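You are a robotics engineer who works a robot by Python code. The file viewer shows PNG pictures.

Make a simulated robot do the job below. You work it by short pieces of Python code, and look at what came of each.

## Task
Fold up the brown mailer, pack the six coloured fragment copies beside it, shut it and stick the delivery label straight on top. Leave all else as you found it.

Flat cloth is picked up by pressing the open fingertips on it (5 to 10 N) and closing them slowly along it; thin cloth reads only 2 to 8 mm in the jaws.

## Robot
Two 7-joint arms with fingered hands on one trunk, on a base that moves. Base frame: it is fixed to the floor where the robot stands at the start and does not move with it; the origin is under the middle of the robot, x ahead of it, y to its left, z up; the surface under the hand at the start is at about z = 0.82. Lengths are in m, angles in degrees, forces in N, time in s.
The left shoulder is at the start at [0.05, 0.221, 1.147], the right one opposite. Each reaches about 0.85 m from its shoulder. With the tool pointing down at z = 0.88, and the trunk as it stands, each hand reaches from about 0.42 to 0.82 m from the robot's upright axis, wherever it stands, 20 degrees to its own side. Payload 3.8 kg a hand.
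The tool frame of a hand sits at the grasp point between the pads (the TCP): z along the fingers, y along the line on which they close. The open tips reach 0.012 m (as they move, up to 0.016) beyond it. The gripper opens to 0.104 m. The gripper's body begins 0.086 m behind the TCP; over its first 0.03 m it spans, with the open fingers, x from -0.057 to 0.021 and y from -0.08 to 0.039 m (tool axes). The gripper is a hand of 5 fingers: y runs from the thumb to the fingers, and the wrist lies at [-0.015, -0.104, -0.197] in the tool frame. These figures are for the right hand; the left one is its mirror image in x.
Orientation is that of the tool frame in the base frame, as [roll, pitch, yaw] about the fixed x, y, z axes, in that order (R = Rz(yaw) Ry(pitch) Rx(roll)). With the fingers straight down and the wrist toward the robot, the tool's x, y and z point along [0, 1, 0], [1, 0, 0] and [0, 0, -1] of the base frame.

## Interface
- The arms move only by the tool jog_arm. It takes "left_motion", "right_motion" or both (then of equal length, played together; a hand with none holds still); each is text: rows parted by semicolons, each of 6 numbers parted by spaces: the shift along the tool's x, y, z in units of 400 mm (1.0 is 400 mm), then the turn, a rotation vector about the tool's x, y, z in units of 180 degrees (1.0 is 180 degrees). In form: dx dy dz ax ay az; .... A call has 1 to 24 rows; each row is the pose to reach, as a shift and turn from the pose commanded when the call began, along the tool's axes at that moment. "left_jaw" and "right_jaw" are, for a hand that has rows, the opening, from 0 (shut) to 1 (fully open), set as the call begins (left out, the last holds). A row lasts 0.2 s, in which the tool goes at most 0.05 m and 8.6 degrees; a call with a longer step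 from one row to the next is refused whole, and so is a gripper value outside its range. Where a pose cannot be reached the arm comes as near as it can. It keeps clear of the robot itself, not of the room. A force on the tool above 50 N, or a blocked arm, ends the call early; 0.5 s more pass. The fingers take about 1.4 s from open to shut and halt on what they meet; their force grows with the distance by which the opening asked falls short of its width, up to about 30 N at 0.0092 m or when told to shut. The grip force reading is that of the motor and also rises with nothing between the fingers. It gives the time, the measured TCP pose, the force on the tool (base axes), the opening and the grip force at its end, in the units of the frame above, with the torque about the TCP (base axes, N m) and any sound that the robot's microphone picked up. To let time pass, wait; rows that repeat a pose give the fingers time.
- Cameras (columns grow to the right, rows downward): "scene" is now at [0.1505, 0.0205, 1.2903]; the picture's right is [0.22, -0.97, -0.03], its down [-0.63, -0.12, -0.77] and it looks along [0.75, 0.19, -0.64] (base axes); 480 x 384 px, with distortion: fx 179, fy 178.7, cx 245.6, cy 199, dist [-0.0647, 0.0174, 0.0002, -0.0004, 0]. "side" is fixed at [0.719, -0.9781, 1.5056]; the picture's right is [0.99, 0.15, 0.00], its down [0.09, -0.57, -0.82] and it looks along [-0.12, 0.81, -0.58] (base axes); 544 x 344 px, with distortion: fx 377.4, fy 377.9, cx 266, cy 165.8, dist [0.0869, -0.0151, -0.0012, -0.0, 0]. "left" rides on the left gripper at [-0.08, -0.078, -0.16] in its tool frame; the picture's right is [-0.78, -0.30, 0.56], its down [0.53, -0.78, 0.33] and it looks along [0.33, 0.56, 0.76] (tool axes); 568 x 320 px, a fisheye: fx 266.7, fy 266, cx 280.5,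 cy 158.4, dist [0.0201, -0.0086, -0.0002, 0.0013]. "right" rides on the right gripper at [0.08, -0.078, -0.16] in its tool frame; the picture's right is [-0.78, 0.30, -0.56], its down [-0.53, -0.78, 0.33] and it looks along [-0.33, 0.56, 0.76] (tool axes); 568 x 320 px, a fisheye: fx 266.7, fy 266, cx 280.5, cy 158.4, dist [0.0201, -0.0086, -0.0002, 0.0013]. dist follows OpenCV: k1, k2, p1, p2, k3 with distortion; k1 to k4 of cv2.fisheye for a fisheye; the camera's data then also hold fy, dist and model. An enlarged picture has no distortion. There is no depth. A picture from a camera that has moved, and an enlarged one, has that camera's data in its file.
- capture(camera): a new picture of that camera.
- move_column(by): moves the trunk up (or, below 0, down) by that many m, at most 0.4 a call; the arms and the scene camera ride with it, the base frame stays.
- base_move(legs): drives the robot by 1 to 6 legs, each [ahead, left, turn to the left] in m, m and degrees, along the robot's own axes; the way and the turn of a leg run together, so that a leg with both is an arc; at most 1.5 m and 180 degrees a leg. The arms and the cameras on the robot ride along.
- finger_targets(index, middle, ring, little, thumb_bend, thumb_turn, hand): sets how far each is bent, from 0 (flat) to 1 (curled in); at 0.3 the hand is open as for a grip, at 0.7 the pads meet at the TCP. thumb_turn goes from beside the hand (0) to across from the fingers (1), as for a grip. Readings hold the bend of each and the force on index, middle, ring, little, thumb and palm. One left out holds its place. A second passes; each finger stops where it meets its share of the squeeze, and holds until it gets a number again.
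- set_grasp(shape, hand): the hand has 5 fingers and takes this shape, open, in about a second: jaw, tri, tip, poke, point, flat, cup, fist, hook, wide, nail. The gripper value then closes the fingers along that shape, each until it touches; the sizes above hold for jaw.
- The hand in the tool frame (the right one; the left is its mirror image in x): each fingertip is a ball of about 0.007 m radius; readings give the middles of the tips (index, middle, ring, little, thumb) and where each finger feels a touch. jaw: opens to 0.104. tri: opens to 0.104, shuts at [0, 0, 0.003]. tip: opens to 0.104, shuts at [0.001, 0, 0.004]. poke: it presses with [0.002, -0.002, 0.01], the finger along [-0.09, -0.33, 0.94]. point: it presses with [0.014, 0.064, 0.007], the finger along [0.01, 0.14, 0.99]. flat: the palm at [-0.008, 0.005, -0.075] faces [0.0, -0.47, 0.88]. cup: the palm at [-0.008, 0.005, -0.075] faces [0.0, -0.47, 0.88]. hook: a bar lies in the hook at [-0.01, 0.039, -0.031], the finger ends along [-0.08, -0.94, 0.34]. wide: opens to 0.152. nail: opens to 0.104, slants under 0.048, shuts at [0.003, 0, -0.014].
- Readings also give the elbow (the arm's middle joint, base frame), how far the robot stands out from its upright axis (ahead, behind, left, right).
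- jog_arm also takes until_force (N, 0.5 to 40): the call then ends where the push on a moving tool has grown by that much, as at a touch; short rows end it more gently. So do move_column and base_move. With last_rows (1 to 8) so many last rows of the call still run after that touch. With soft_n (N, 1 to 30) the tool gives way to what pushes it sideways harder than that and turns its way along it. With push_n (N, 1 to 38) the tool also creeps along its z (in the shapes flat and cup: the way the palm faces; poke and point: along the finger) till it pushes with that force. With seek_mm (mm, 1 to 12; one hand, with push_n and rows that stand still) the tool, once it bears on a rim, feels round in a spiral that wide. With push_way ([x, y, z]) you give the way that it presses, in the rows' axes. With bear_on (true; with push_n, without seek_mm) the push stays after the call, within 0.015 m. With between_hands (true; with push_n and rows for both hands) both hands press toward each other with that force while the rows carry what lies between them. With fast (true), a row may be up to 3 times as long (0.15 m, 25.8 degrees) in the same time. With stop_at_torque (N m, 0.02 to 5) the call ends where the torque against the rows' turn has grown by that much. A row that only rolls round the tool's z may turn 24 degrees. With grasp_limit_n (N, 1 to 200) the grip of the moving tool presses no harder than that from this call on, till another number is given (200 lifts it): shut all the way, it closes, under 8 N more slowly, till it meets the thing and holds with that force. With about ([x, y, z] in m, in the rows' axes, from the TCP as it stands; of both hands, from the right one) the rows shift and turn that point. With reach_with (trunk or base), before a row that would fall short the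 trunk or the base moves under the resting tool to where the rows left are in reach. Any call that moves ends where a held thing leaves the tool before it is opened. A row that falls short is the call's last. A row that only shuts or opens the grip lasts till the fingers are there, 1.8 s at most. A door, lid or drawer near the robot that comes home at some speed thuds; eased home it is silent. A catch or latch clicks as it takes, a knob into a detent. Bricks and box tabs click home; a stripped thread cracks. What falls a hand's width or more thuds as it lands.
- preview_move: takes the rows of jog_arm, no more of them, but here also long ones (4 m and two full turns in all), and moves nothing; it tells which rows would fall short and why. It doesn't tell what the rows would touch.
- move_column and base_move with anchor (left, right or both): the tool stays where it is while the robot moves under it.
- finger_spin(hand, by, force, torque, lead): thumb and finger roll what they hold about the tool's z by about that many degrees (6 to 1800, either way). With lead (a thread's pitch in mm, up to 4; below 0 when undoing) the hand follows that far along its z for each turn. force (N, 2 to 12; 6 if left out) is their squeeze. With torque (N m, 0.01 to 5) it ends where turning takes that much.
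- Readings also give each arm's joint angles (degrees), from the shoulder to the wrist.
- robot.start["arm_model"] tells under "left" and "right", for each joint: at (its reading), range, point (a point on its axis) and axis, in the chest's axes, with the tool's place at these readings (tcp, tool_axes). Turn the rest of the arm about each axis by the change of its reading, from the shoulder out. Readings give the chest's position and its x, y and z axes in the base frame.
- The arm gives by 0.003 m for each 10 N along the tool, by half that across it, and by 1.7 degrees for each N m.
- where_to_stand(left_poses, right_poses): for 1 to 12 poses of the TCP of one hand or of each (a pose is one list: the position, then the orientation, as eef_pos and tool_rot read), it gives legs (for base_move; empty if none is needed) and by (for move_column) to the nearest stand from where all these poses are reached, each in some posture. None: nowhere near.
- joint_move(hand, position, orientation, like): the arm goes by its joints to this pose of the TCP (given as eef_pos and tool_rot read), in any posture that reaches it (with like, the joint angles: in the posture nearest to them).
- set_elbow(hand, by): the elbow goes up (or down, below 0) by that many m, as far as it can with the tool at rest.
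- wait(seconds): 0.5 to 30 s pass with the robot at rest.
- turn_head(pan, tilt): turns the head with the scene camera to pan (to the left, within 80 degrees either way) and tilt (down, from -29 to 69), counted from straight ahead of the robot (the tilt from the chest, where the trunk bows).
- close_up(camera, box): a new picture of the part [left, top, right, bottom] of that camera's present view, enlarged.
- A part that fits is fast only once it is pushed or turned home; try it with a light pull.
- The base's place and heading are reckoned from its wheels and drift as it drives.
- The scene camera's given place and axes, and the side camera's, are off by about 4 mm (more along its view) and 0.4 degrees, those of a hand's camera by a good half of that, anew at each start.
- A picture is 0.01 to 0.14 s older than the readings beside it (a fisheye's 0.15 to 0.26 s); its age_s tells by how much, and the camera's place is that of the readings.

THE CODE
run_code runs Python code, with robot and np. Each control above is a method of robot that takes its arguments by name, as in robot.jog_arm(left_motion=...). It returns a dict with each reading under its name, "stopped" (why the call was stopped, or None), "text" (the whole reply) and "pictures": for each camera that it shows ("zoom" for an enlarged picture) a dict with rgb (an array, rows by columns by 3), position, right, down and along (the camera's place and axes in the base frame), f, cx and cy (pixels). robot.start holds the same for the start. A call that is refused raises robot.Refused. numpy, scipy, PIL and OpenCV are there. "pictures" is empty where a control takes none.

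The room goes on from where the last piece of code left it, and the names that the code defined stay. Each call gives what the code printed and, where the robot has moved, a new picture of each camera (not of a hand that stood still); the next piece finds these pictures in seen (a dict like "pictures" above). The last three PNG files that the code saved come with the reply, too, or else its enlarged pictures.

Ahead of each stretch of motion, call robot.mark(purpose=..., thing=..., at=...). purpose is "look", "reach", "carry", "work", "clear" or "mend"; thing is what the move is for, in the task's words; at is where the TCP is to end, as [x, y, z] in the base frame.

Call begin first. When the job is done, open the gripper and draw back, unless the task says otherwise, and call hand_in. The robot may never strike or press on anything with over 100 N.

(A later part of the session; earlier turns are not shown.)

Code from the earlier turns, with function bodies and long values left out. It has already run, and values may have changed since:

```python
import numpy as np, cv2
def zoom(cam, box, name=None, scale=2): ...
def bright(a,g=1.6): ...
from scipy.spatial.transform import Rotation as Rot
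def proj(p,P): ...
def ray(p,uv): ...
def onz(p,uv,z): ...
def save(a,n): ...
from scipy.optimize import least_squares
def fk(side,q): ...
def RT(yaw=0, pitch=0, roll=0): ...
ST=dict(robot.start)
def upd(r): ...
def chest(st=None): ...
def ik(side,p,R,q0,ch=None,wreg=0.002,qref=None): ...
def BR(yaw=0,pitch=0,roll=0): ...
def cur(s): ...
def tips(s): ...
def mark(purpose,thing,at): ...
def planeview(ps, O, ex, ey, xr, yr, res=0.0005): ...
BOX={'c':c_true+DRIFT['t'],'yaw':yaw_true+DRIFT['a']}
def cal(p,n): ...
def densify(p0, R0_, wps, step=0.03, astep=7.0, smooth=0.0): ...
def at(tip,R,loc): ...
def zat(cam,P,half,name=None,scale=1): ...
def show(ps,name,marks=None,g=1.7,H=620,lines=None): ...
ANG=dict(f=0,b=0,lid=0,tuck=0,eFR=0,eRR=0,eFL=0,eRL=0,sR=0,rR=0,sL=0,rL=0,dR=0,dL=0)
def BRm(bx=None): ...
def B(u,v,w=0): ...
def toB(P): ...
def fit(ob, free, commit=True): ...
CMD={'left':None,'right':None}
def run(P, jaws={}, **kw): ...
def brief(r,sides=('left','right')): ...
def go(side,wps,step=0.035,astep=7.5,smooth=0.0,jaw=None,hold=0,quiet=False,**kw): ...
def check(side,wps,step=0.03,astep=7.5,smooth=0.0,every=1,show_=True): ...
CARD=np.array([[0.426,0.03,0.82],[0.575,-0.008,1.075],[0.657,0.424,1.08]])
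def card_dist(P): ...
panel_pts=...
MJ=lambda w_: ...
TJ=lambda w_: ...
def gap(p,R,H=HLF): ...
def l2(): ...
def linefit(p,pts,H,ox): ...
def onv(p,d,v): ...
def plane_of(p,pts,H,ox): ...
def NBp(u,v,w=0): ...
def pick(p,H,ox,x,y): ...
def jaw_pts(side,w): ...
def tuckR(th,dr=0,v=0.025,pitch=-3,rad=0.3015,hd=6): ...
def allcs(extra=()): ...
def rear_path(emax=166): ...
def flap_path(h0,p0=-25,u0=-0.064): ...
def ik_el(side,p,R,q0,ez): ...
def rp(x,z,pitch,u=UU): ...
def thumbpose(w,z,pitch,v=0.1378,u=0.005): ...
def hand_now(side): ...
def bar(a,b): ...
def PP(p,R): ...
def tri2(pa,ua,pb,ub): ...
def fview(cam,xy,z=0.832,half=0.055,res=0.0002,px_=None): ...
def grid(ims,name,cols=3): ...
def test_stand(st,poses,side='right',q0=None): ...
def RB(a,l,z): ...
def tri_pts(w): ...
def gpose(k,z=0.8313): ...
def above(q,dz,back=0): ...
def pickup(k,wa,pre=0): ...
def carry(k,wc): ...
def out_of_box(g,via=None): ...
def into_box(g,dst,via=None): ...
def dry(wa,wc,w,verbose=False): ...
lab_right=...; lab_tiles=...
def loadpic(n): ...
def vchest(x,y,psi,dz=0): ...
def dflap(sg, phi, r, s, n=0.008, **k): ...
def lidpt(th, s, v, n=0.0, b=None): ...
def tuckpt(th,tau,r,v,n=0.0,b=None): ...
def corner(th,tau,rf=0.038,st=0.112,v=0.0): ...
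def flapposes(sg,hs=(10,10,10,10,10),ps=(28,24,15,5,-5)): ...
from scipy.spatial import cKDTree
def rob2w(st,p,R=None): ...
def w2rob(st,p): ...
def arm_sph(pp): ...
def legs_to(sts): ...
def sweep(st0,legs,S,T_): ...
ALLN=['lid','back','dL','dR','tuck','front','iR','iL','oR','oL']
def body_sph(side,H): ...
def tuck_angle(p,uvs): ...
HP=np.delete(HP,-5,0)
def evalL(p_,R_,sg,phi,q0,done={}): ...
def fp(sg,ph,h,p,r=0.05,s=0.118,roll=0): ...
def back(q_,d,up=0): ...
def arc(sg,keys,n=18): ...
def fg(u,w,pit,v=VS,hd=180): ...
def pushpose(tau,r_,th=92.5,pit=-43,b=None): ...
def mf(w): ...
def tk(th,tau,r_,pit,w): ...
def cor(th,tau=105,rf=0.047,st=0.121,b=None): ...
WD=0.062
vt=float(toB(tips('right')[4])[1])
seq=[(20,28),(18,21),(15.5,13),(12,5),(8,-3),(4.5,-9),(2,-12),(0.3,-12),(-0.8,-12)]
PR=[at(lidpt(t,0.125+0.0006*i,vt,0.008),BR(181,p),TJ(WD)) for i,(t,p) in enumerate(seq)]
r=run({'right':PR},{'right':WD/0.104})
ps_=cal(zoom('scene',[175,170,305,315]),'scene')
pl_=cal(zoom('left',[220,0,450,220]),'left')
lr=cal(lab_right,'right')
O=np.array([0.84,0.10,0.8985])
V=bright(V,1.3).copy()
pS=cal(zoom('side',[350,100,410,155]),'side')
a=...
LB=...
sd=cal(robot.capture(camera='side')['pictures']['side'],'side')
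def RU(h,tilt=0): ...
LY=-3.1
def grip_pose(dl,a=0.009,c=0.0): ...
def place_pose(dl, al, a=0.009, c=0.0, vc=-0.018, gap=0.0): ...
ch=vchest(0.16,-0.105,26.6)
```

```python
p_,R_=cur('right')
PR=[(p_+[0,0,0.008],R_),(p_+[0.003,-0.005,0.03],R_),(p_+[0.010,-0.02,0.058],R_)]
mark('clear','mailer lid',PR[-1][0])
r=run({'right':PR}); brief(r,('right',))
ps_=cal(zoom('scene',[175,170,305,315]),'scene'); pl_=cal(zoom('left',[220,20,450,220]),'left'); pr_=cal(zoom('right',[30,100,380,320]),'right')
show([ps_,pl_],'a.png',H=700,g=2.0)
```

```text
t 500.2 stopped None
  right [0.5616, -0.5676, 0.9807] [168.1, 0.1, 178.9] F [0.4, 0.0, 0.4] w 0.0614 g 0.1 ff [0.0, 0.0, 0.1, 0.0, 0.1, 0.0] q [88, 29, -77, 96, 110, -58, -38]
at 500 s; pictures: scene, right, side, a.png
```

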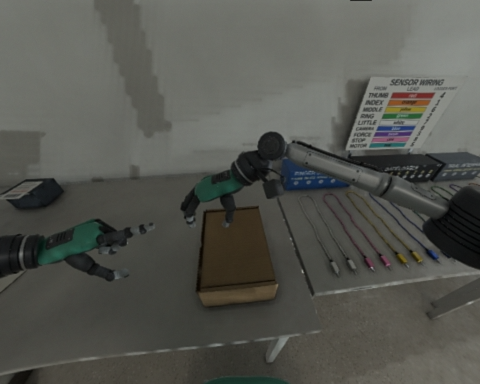

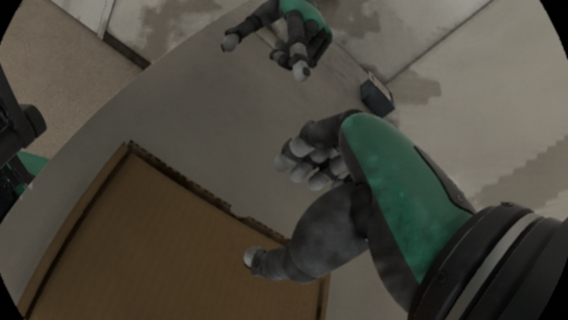

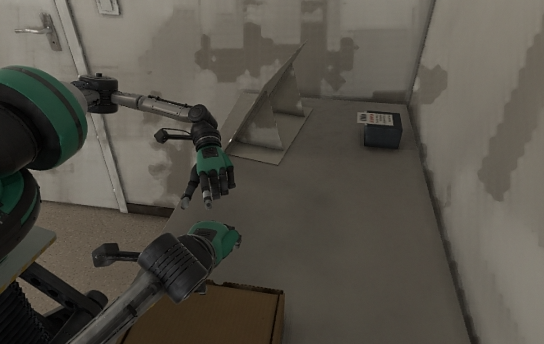

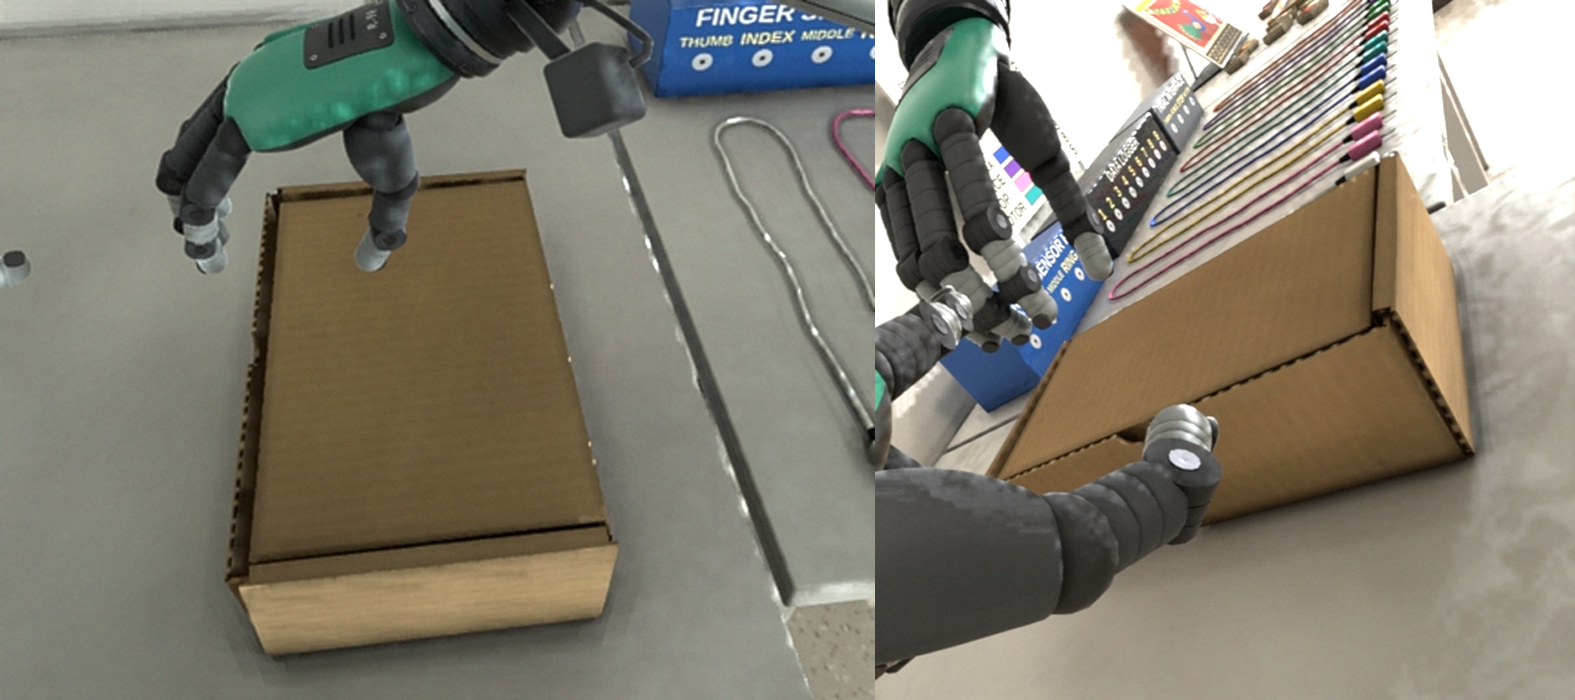

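```python
ANG.update(lid=90.5,b=90,tuck=89)
ob=[(ps_,pick(ps_,700,0,*uv),pn,P) for uv,pn,P in [((267,656),'oR',(-0.086,-0.129)),((601,615),'oR',(0.086,-0.129)),((617,545),'oR',(0.086,-0.211)),((240,588),'oR',(-0.086,-0.211)),((250,562),'lid',(0.332,-0.118)),((280,203),'lid',(0.332,0.118)),((227,580),'front',(-0.165,-0.1263)),((268,194),'front',(-0.165,0.1263)),((526,170),'oL',(0.086,0.211))]]
ob+=[(pl_,pick(pl_,700,875,*uv),pn,P) for uv,pn,P in [((1389,322),'front',(-0.165,-0.1263)),((1471,453),'front',(-0.084,-0.1263)),((1394,157),'oR',(0.086,-0.211))]]
fit(ob,['x','y','yaw','b','f','lid']); BOX3=dict(BOX)
for k_ in LB: LB[k_]=LB[k_]+[0.002,0.001,-0.002]
DL=55; st2=(0.16,-0.105,26.6); st3n=list(ST['robot x, y, heading'])
gp=grip_pose(DL); cw=(np.array([0.80,0.03,0.985]),gp[1])
Rz=Rot.from_euler('z',st3n[2]-st2[2],degrees=True).as_matrix(); c3=(rob2w(st3n,w2rob(st2,cw[0])),Rz@cw[1])
q0=np.array(ST['right_joint angles']); q1,e,_,pp1=ik('right',*c3,np.array([95,35,-90,85,50,-35,-130.])); print(np.round(c3[0],3),np.round(q1),e,np.round(pp1[3],3))
cp,cR=chest(); wp=[]
for t in np.linspace(0,1,9)[1:]:
    a,b_,pp,_=fk('right',q0+(q1-q0)*t); wp.append((cp+cR@a,cR@b_))
p_,R_=cur('right'); wp=[(p_+(c3[0]-p_)*t+[0,0,0.035*np.sin(np.pi*t)],w[1]) for t,w in zip(np.linspace(0,1,9)[1:],wp)]; wp[-1]=c3
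PR=densify(p_,R_,wp,0.04,8.4); H=jaw_pts('right',0.104); TB=cKDTree(panel_pts(ALLN))
print(len(PR),min((TB.query(a+H[:,:3]@b_.T)[0]-H[:,3]).min() for a,b_ in PR),min(((a+H[:,:3]@b_.T)[:,2]-H[:,3]).min() for a,b_ in PR))
o=check('right',wp,step=0.04,astep=8.4); print(np.round(o[-1][0]),np.round(o[-1][3][3],3))
SR=np.vstack([np.c_[c3[0]+H[:,:3]@c3[1].T,H[:,3]],arm_sph(o[-1][3])])
for sts in ([st3n,st2],[st3n,(0.09,-0.36,12),st2]):
    lg=legs_to(sts); print(lg,'R',sweep(st3n,lg,SR,TB)[0],'L',sweep(st3n,lg,body_sph('left',HP),TB)[0])
```

```text
fit {'c': array([ 0.5581, -0.6259,  0.8222]), 'yaw': -92.31, 'pitch': 0.0, 'roll': 0.0} {'b': 90.2, 'f': 85.0, 'lid': 91.6} res [1.5 1.1 1.8 2.3 0.3 0.2 0.3 1.9 1.5 2.2 1.4 5.8]
[ 0.711 -0.839  0.985] [  94.   61.  -95.  111.   52.  -37. -137.] 4.120371934628393e-06 [ 0.257 -1.079  1.133]
17 0.050509213035032356 0.9179999999999999
right 17 rows; max err 0.0 0.0 qmin [  90.   31.  -95.   99.   52.  -58. -137.] qmax [ 96.  61. -77. 116. 106. -37. -41.]
  preview: every row is in reach | right fingertips at the last pose, as now bent (base frame): [[0.718, -0.842, 0.946], [0.713, -0.826, 0.946], [0.704, -0.811, 0.945], [0.689, -0.801, 0.944], [0.716, -0.836, 1.023]]
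[  94.   61.  -95.  111.   52.  -37. -137.] [ 0.257 -1.079  1.134]
[[0.1327, 0.4749, 34.5]] R [0.029 0.087] L [ 0.156 -0.008]
[[-0.0089, 0.2294, 19.9], [0.1508, 0.2181, 14.6]] R [0.019 0.087] L [0.144 0.065]
at 500 s; pictures: scene, side
```

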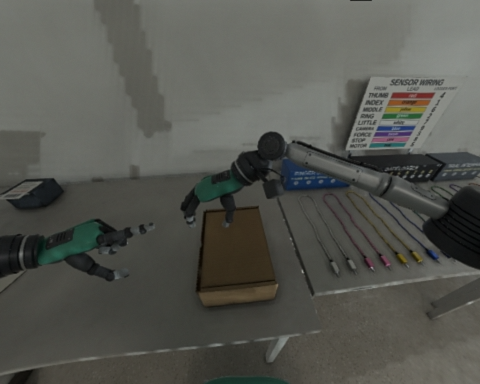

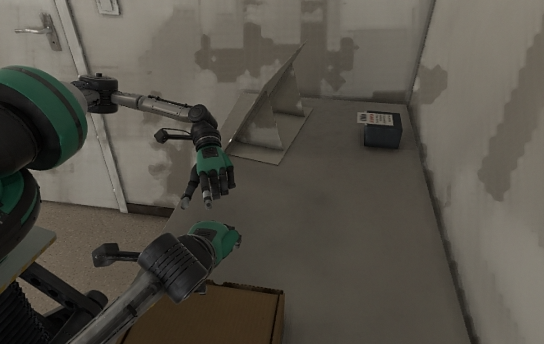

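```python
c3=(c3[0]+[0,0,0.015],c3[1]); wp=[(w[0]+[0,0,0.015*t],w[1]) for t,w in zip(np.linspace(0,1,9)[1:],wp)]
PR=densify(*cur('right'),wp,0.04,8.4)
cL=rob2w(st3n,(0.345,0.235,1.075),RT(-62,-10))
oL=check('left',[cL],step=0.02); SL=np.vstack([np.c_[cL[0]+HP[:,:3]@cL[1].T,HP[:,3]],arm_sph(oL[-1][3])]); lg=legs_to([st3n,st2]); sw=sweep(st3n,lg,SL,TB); print(sw,np.round(oL[-1][0]),np.round(w2rob(st3n,oL[-1][3][3]),3))
if sw[0].min()>0.04 and oL[-1][1]<0.002:
    mark('reach','delivery label',rob2w(st2,w2rob(st3n,c3[0])))
    r=run({'right':PR,'left':densify(*cur('left'),[cL],0.01,2)[:len(PR)] if len(densify(*cur('left'),[cL],0.01,2))<=len(PR) else densify(*cur('left'),[cL],0.015,3)}); brief(r); print(ST['left_elbow'],ST['right_elbow'])
    sR=sweep(st3n,lg,body_sph('right',jaw_pts('right',0.104)),TB); sL=sweep(st3n,lg,body_sph('left',HP),TB); print(sR,sL)
    if min(sR[0].min(),sL[0].min())>0.03 and not r['stopped']:
        upd(robot.set_grasp(hand='right',shape='tip'))
        r=upd(robot.base_move(legs=lg)); brief(r); print(ST['robot x, y, heading'],ST['right_fingertips']); CMD['left']=CMD['right']=None
        LBL=np.array([LB[k_] for k_ in ('FL','FR','RR','RL','FL')])
        pr_=zat('right',LBL[:4].mean(0),70); ps_=zat('scene',LBL[:4].mean(0),40)
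        show([pr_,ps_],'a.png',H=680,lines=[LBL],g=1.8)
```

```text
left 7 rows; max err 0.0 0.0 qmin [-48.  63.  53. 129. 121. -71. -60.] qmax [-42.  77.  75. 134. 126. -52. -27.]
  preview: every row is in reach | left fingertips at the last pose, as now bent (base frame): [[0.501, -0.492, 1.115], [0.484, -0.381, 1.12], [0.496, -0.373, 1.125], [0.506, -0.369, 1.13], [0.429, -0.427, 1.095]]
(array([0.219, 0.075]), array([ 0.16 , -0.105, 26.6  ])) [-42.  77.  75. 134. 122. -71. -27.] [0.031 0.509 1.118]
t 504.1 stopped None
  left [0.481, -0.4046, 1.0741] [169.7, -0.1, 19.9] F [0.4, 0.5, -0.2] w 0.0853 g 0.0 ff [0.1, 0.0, 0.0, 0.1, 0.0, 0.0] q [-37, 77, 70, 134, 121, -71, -26]
  right [0.7119, -0.8368, 0.9994] [-90.1, -0.1, -72.3] F [0.0, -1.1, -0.3] w 0.0614 g 0.1 ff [0.0, 0.0, 0.0, 0.0, 0.1, 0.1] q [94, 61, -92, 111, 55, -39, -140]
[0.2097, -0.0897, 1.1112] [0.2556, -1.0782, 1.134]
(array([0.041, 0.088]), array([ 0.16 , -0.105, 26.6  ])) (array([0.217, 0.074]), array([ 0.16 , -0.105, 26.6  ]))
t 508.0 stopped None
  left [0.3634, 0.249, 1.0748] [169.7, -0.1, 54.4] F [0.2, -0.4, 0.1] w 0.0857 g 0.0 ff [0.0, 0.0, 0.0, 0.1, 0.0, 0.1] q [-37, 77, 70, 134, 121, -71, -26]
  right [0.7986, 0.023, 1.0008] [-90.1, -0.1, -37.9] F [-0.5, 0.2, 0.3] w 0.097 g 0.0 ff [0.0, 0.1, 0.0, 0.0, 0.0, 0.1] q [94, 61, -92, 111, 55, -39, -140]
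[0.1617, -0.116, 26.2] [[0.0002, 0.0581, 0.0019], [-0.0095, -0.0036, -0.0464], [-0.0248, -0.0075, -0.0554], [-0.0357, -0.0091, -0.0623], [-0.0005, -0.0594, 0.0015]]
at 509 s; pictures: scene, right, left, side, a.png
```

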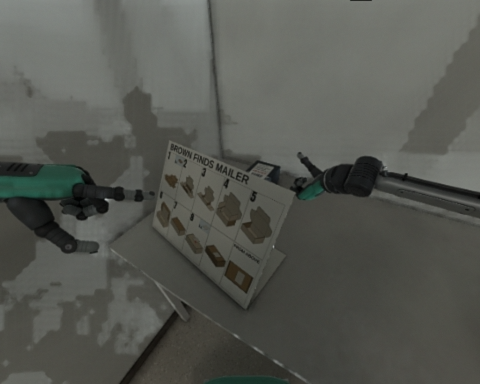

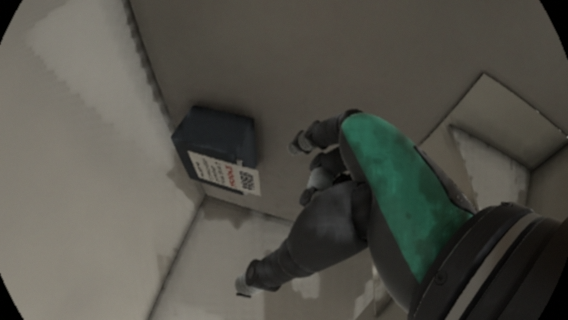

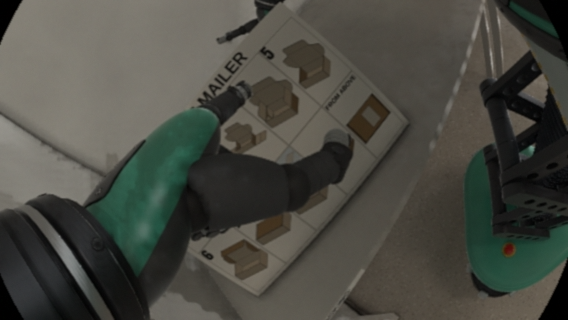

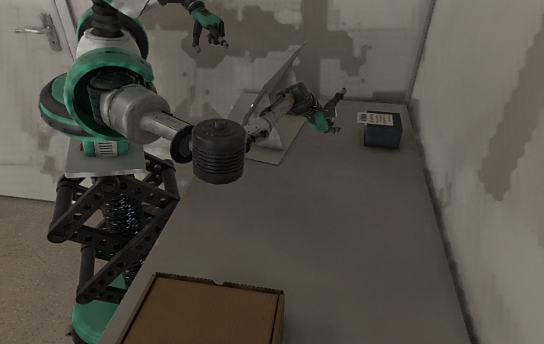

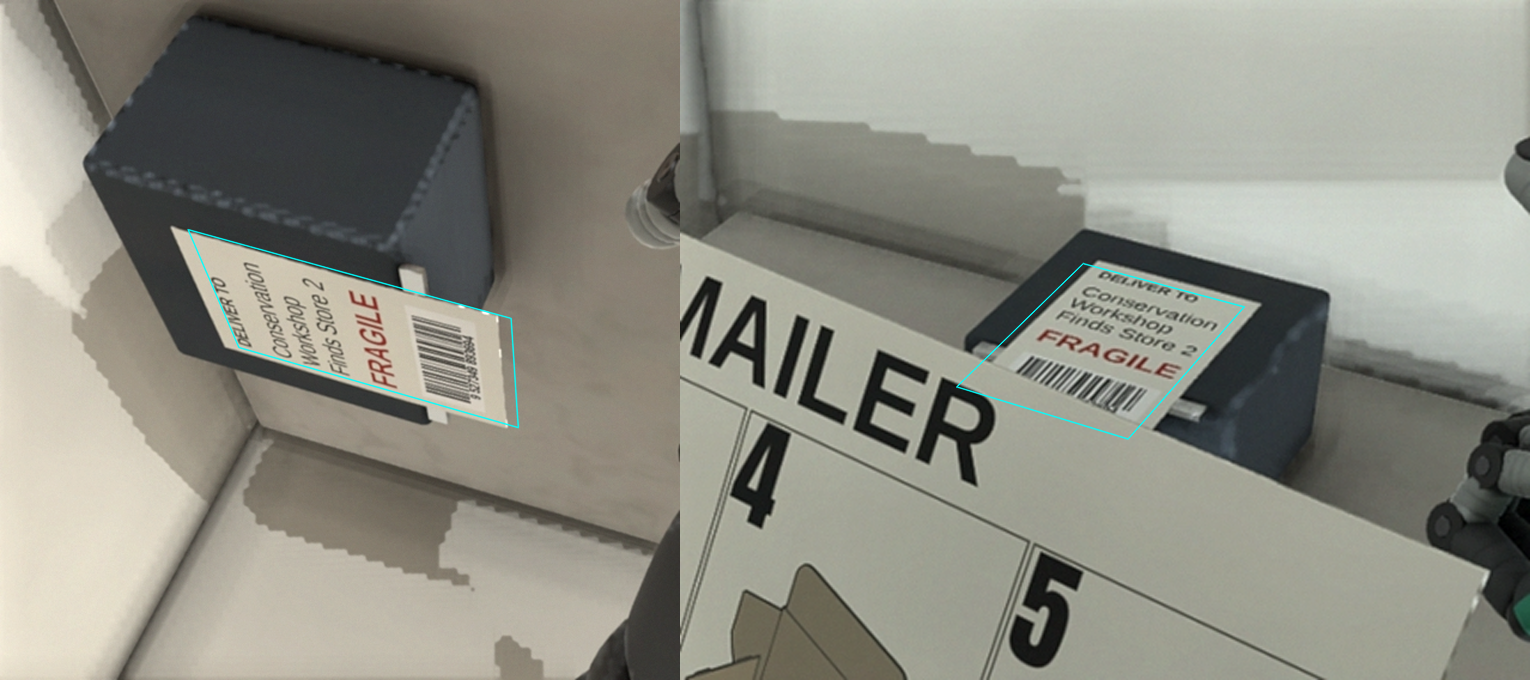

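```python
LLOC={'FL':(0,1),'FR':(0,-1),'RL':(1,1),'RR':(1,-1)}
def labfit(ob,x0,free=(0,1,2,3),size=(0.1145,0.0765)):
    # x: front-edge middle xyz, yaw, pitch, roll
    x0=np.array(x0,float)
    def corners(x):
        E=Rot.from_euler('xyz',[x[5],x[4],x[3]],degrees=True).as_matrix(); return {k:x[:3]+E@[a*size[0],b*size[1]/2,0] for k,(a,b) in LLOC.items()}
    def full(y): x=x0.copy(); x[list(free)]=y; return x
    def f(y):
        C=corners(full(y)); return np.concatenate([np.cross(C[k]-p['position'],ray(p,uv)[0])*1000 for p,uv,k in ob])
    s=least_squares(f,x0[list(free)],x_scale=np.array([.001,.001,.001,1,1,1])[list(free)]); x=full(s.x)
    print('label',np.round(x[:3],4),np.round(x[3:],1),'res',np.round(np.linalg.norm(s.fun.reshape(-1,3),axis=1),1)); return x,corners(x)
ob=[(pr_,pick(pr_,680,0,*uv),k_) for uv,k_ in (((497,316),'FR'),((507,427),'FL'),((171,227),'RR'),((224,347),'RL'))]+[(ps_,pick(ps_,680,680,*uv),k_) for uv,k_ in (((1098,261),'RL'),((1261,303),'RR'))]
LX,LB=labfit(ob,[0.865,0.19,0.8965,-3,0,0]); LY=LX[3]
labfit(ob[:4],LX,(0,1,3)); labfit(ob[:4],LX,(0,1,2,3,4,5))
e1=CARD[2]-CARD[1]; e1/=-np.linalg.norm(e1); e2=CARD[1]-CARD[0]; e2-=e2@e1*e1; e2/=np.linalg.norm(e2)
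V=planeview([cal(zoom('left',[325,75,410,160]),'left')],CARD[0]+[0.004,-0.004,0],e1,e2,(-0.12,0.01),(0.0,0.14),0.0002); save(bright(V,1.6),'a.png')
```

```text
label [0.862  0.1906 0.8992] [-3.8  0.   0. ] res [1.3 1.  1.7 1.1 2.  1.1]
label [0.8629 0.1919 0.8992] [-3.2  0.   0. ] res [0.2 1.  1.1 0.1]
label [0.8649 0.1967 0.8961] [-3.7 -0.5  0. ] res [0.2 0.2 0.2 0.2]
at 511 s; pictures: a.png
```

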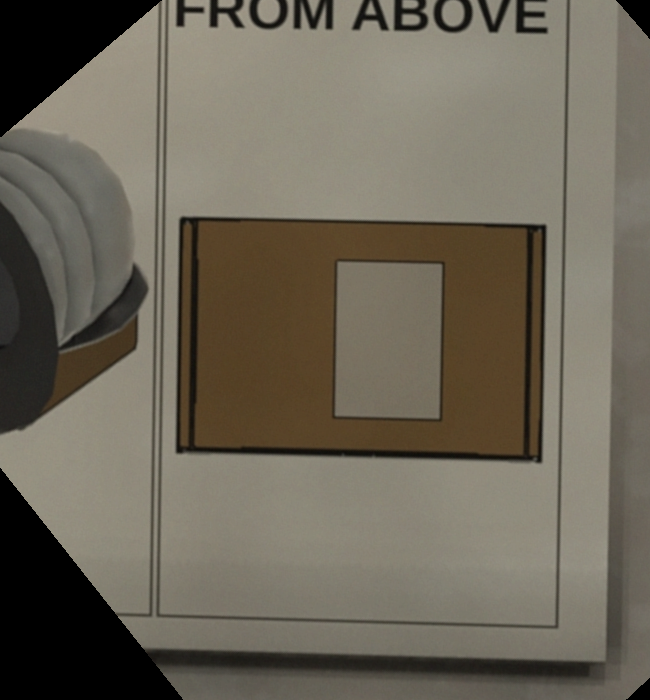

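```python
LX,LB=labfit(ob[:4],[0.864,0.195,0.897,-3.6,0,0],(0,1,3)); LY=LX[3]
def grip_pose(dl,a=0.009,c=0.0):
    e=Rot.from_euler('z',LY,degrees=True).as_matrix(); R=RU(LY+dl); P=(LB['FL']+LB['FR'])/2+e@[a,c,0]
    return (P-R@np.array([0.0005,0,0.004]),R)
gp=grip_pose(DL); pre=(gp[0]-0.034*gp[1][:,2],gp[1])
w=[(gp[0]-0.085*gp[1][:,2]+[0.012,-0.012,0.02],gp[1]),(*pre,0.025)]
o=check('right',w+[gp],step=0.035); print([ (np.round(x[3][3],2).tolist(),round(float((card_dist(arm_sph(x[3])[:,:3])-arm_sph(x[3])[:,3]).min()),3)) for x in o[::2]], np.round(o[-1][0]))
if max(x[1] for x in o)<0.002:
    mark('reach','delivery label',pre[0])
    r=go('right',w,step=0.035,smooth=0.7,jaw=0.3); print(ST['right_elbow'],ST['right_fingertips'])
    LBL=np.array([LB[k_] for k_ in ('FL','FR','RR','RL','FL')])
    pr_=cal(zoom('right',[110,90,350,320]),'right'); pS=cal(zoom('side',[320,85,410,150]),'side')
    show([pr_],'a.png',H=900,lines=[LBL],g=1.6); show([pS],'b.png',H=600,lines=[LBL],g=1.8)
```

```text
label [0.8646 0.1957 0.897 ] [-3.4  0.   0. ] res [0.2 0.5 0.3 0.6]
right 7 rows; max err 0.0 0.0 qmin [  85.   20.  -94.   59.   45.  -38. -147.] qmax [  92.   55.  -93.  105.   57.  -27. -134.]
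  preview: every row is in reach | right fingertips at the last pose, as now bent (base frame): [[0.871, 0.195, 0.838], [0.833, 0.162, 0.9], [0.816, 0.166, 0.903], [0.803, 0.167, 0.905], [0.871, 0.195, 0.955]]
[([0.57, -0.41, 1.12], 0.084), ([0.59, -0.35, 1.1], 0.078), ([0.59, -0.3, 1.09], 0.092), ([0.58, -0.23, 1.08], 0.082)] [  85.   20.  -94.   59.   57.  -27. -147.]
t 514.6 stopped None
  right [0.848, 0.1674, 0.8958] [-90.2, -0.2, -38.1] F [0.3, 0.0, -0.2] w 0.0304 g 0.0 ff [0.0, 0.0, 0.0, 0.0, 0.0, 0.0] q [85, 28, -94, 72, 48, -30, -137]
   err mm [-1.6  1.7 -1.2] rows 7
[0.5859, -0.2692, 1.0829] [[0.0002, 0.0211, 0.0039], [-0.0095, -0.0036, -0.0464], [-0.0248, -0.0075, -0.0554], [-0.037, -0.0078, -0.0617], [0.0003, -0.0241, 0.0016]]
at 515 s; pictures: scene, right, side, a.png, b.png
```

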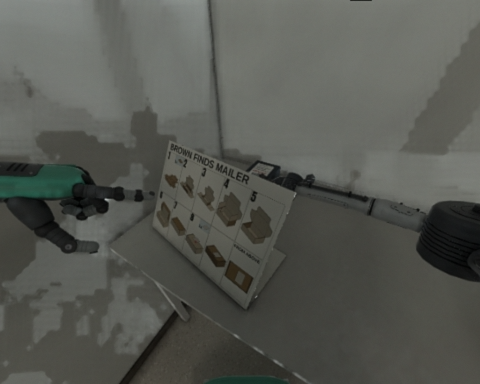

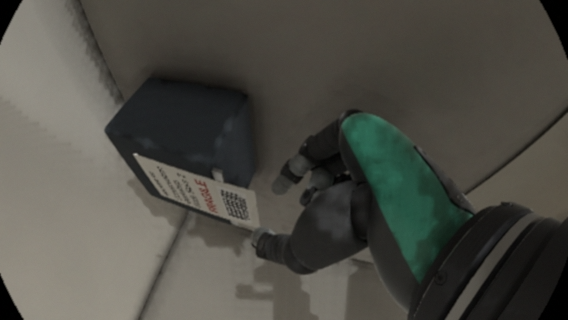

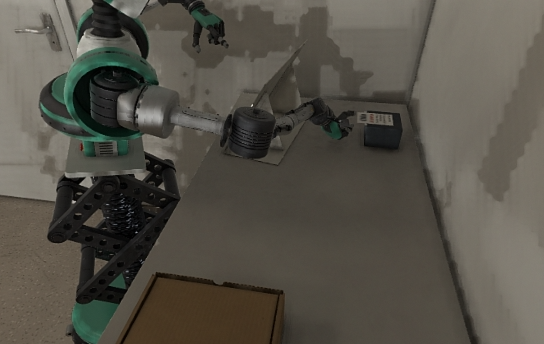

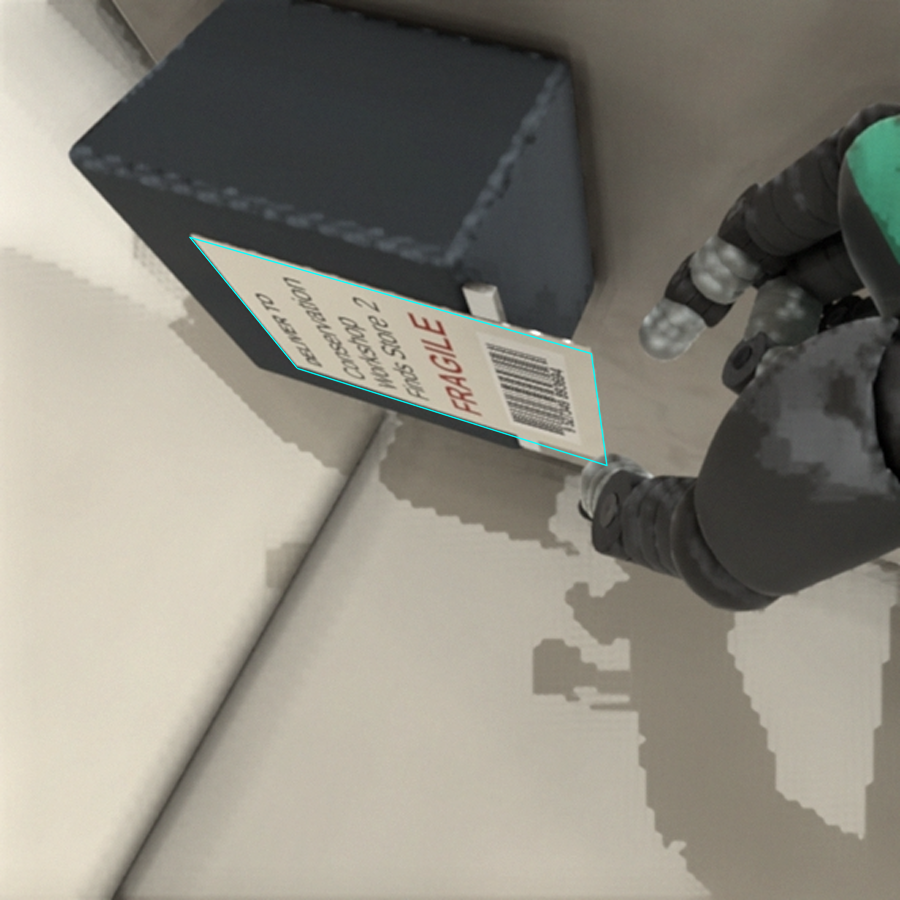

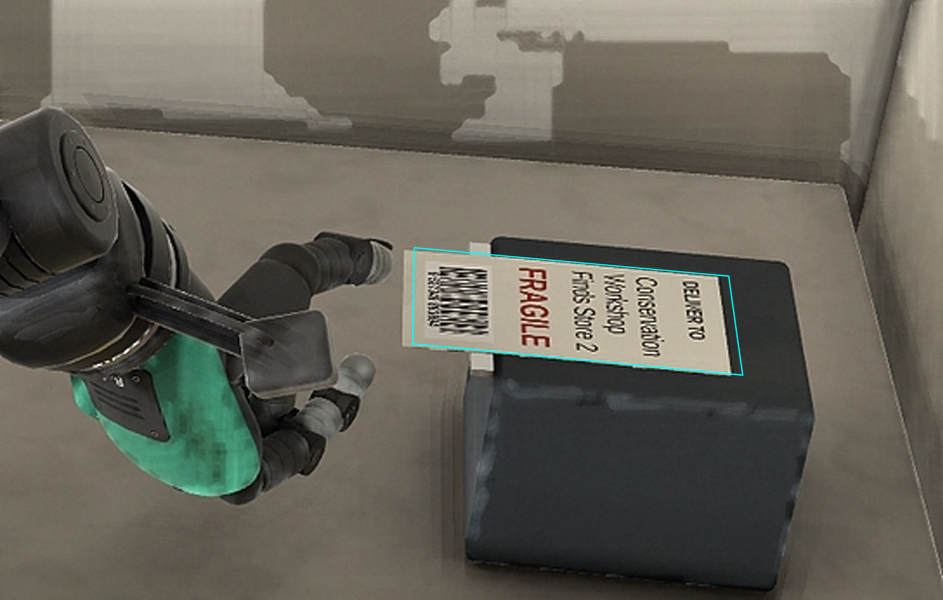

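```python
gp=grip_pose(DL,a=0.0095); gp=(gp[0]+[0,0,-0.0005],gp[1])
mark('reach','delivery label',gp[0])
r=go('right',[gp],step=0.014)
if np.linalg.norm(cur('right')[0]-gp[0])<0.003 and np.linalg.norm(ST['right_wrist_force'])<2.5:
    r=run({'right':[gp]*4},{'right':0.0},grasp_limit_n=10); brief(r,('right',)); print(ST['right_fingertips'])
pr_=cal(zoom('right',[130,110,340,320]),'right'); pS=cal(zoom('side',[330,90,410,150]),'side')
show([pr_],'a.png',H=800,lines=[LBL],g=1.6); show([pS],'b.png',H=600,g=1.8)
```

```text
t 515.5 stopped None
  right [0.8723, 0.1906, 0.8957] [-90.1, 0.4, -38.7] F [-0.5, 0.3, -0.4] w 0.0307 g 0.1 ff [0.1, 0.0, 0.1, 0.0, 0.1, 0.1] q [86, 20, -95, 60, 57, -27, -145]
   err mm [ 1.1 -1.7 -0.8] rows 3
t 516.7 stopped None
  right [0.8709, 0.1924, 0.8974] [-89.8, -0.4, -38.3] F [-1.2, -0.2, -0.2] w 0.0007 g 0.0 ff [0.0, 0.0, 0.0, 0.1, 0.0, 0.1] q [86, 20, -95, 60, 56, -27, -146]
  > left_mean force: [0.02, 0.2, 0.05]
  > right_mean force: [0.04, -0.04, -0.38]
[[0.001, 0.0069, 0.0048], [-0.0095, -0.0036, -0.0464], [-0.0248, -0.0075, -0.0554], [-0.037, -0.0078, -0.0617], [0.0002, -0.011, 0.0028]]
at 517 s; pictures: scene, right, side, a.png, b.png
```

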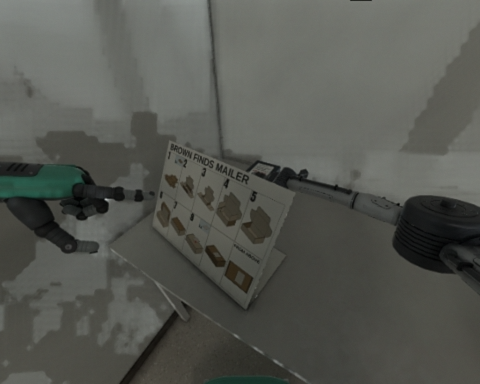

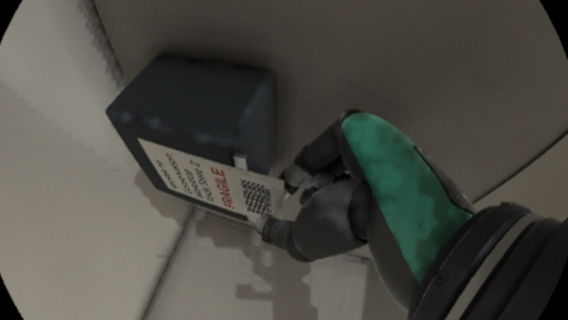

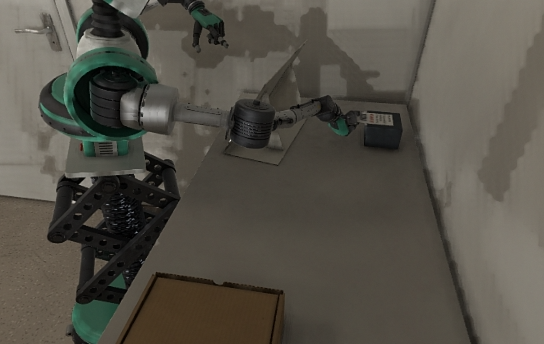

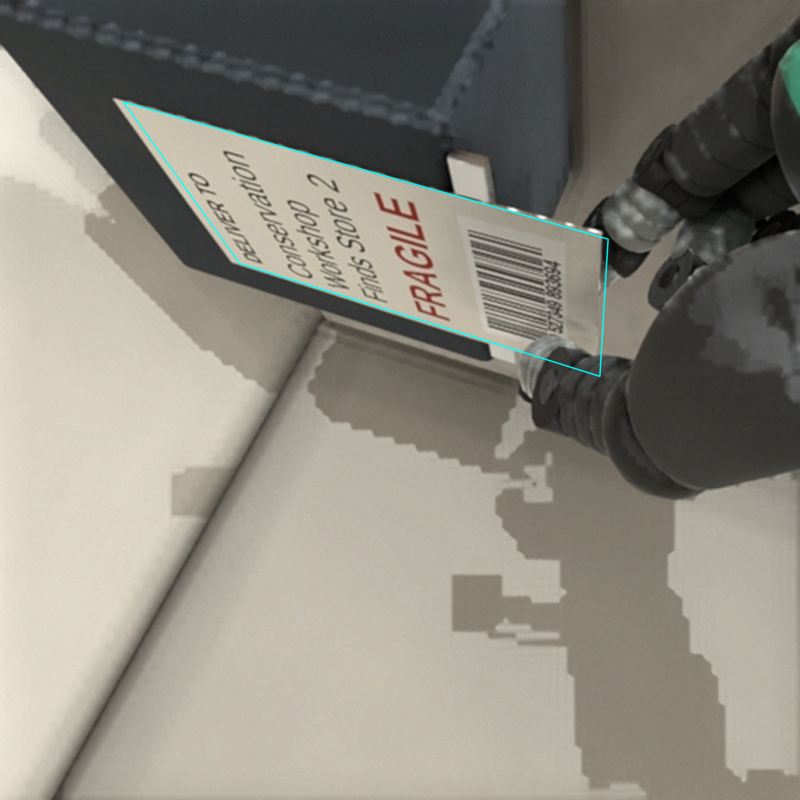

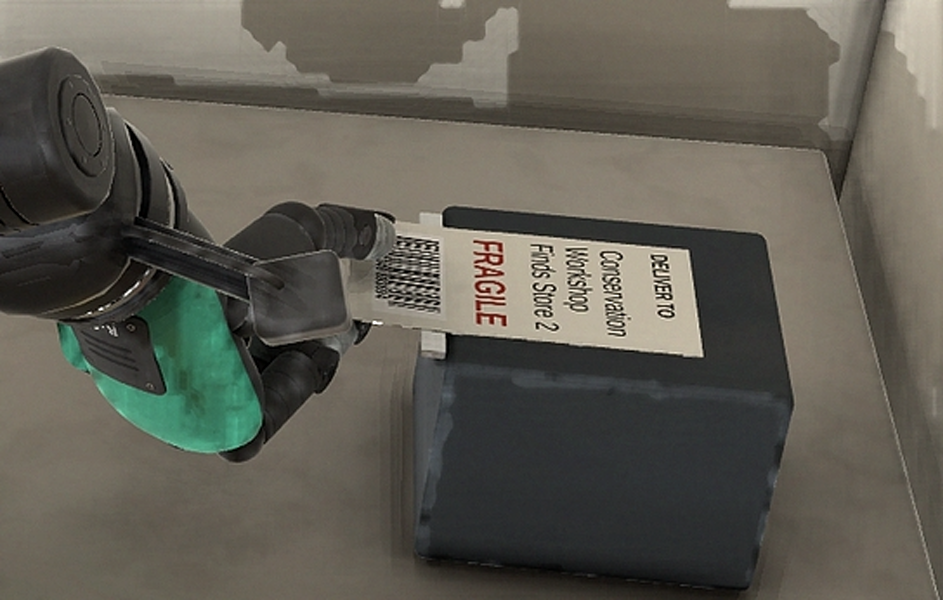

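```python
r=upd(robot.wait(seconds=0.5)); brief(r,('right',)); print(ST['right_fingertips'])
ea=Rot.from_euler('z',LY,degrees=True).apply([1,0,0])
if ST['right_grasp_force']>5:
    p_,R_=cur('right')
    PR=[(p_-ea*a+[0,0,z],R_) for a,z in ((0.004,0.002),(0.010,0.006),(0.017,0.012))]
    mark('work','delivery label, peeled off the dispenser',PR[-1][0])
    r=run({'right':PR}); brief(r,('right',)); print(ST['right_fingertips'])
pr_=cal(zoom('right',[130,110,340,320]),'right'); pS=cal(zoom('side',[330,90,410,150]),'side')
show([pr_],'a.png',H=800,g=1.6); show([pS],'b.png',H=600,g=1.8)
```

```text
t 517.2 stopped None
  right [0.8709, 0.1926, 0.8971] [-89.8, -0.4, -38.3] F [0.2, 0.5, -0.4] w 0.0 g 10.3 ff [6.6, 0.0, 0.0, 0.1, 6.0, 0.0] q [86, 20, -95, 60, 56, -27, -146]
  > left_mean force: [0.32, -0.46, 0.33]
  > right_mean force: [0.14, 0.66, 0.06]
  > right_touch: [[0.0024, -0.0035, 0.0034], -, -, -, [-0.0014, -0.0041, 0.0033]]
[[0.0016, 0.0022, 0.0036], [-0.0094, -0.0048, -0.0478], [-0.0243, -0.0071, -0.056], [-0.0354, -0.0084, -0.0621], [0.0001, -0.0096, 0.003]]
t 518.7 stopped None
  right [0.8541, 0.1938, 0.9098] [-89.8, -0.3, -38.2] F [0.0, 0.3, 0.1] w 0.0 g 10.2 ff [9.1, 0.0, 0.0, 0.0, 9.0, 0.0] q [86, 22, -94, 66, 51, -30, -140]
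  > right_touch: [[0.0011, -0.0032, 0.0024], -, -, -, [0.0008, -0.0029, 0.0025]]
[[0.0016, 0.0022, 0.0036], [-0.0097, -0.0033, -0.0584], [-0.0255, -0.0048, -0.0649], [-0.0367, -0.0065, -0.0707], [-0.0014, -0.0081, 0.0017]]
at 519 s; pictures: scene, right, side, a.png, b.png
```

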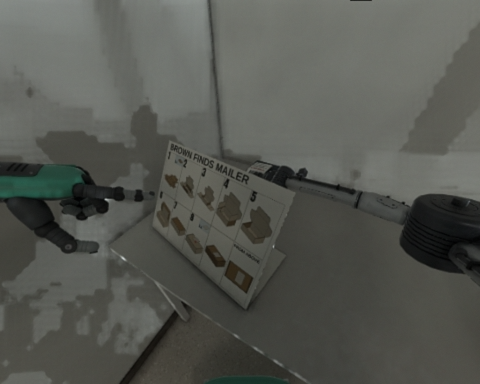

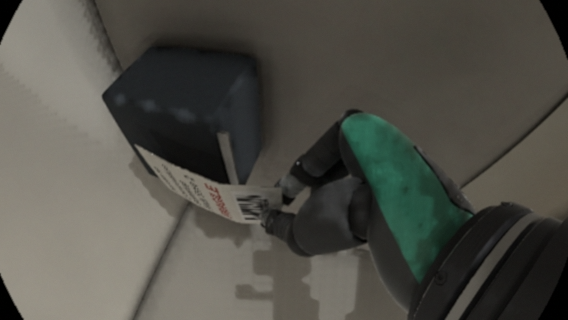

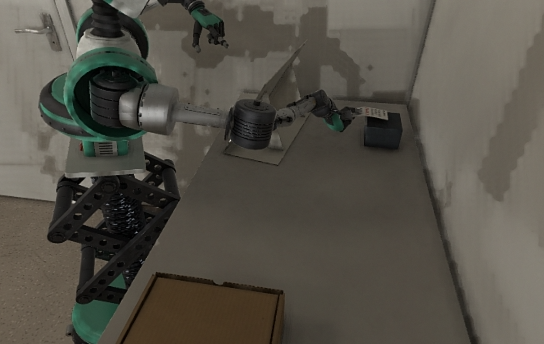

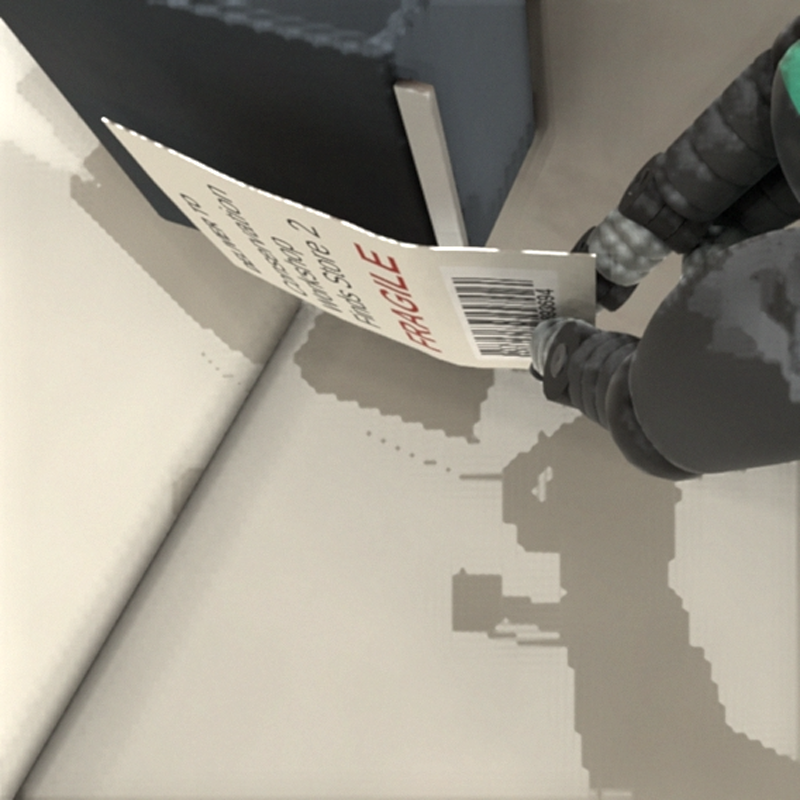

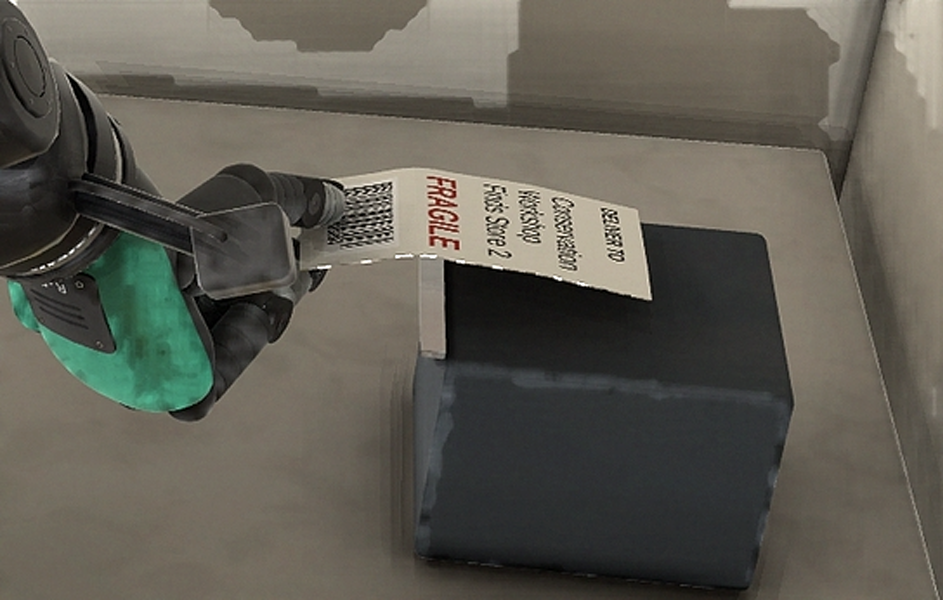

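```python
p_,R_=cur('right')
PR=densify(p_,R_,[(p_+[-0.004,-0.004,0.025],R_,0.02),(p_+[-0.012,-0.035,0.08],R_)],0.03,8,0.6)
mark('carry','delivery label',PR[-1][0])
r=run({'right':PR}); brief(r,('right',)); print(ST['right_fingertips'],ST['right_elbow'])
pr_=cal(zoom('right',[130,110,340,320]),'right'); pS=cal(zoom('side',[325,55,415,125]),'side'); ps_=zat('scene',cur('right')[0]+[0.05,0,0],35)
show([pr_],'a.png',H=900,g=1.6); show([pS,ps_],'b.png',H=600,g=1.8)
```

```text
t 520.1 stopped None
  right [0.8414, 0.16, 0.9875] [-89.9, -0.4, -38.4] F [0.0, 1.0, 0.0] w 0.0 g 10.1 ff [9.0, 0.0, 0.0, 0.0, 8.9, 0.0] q [93, 33, -92, 82, 55, -38, -140]
  > right_touch: [[0.0008, -0.0019, 0.0028], -, -, -, [0.0008, -0.0029, 0.0027]]
[[0.0016, 0.0022, 0.0036], [-0.0097, -0.0033, -0.0584], [-0.0252, -0.0045, -0.0655], [-0.0367, -0.0065, -0.0707], [-0.0014, -0.0081, 0.0017]] [0.5955, -0.2933, 1.1222]
at 520 s; pictures: scene, right, side, a.png, b.png
```

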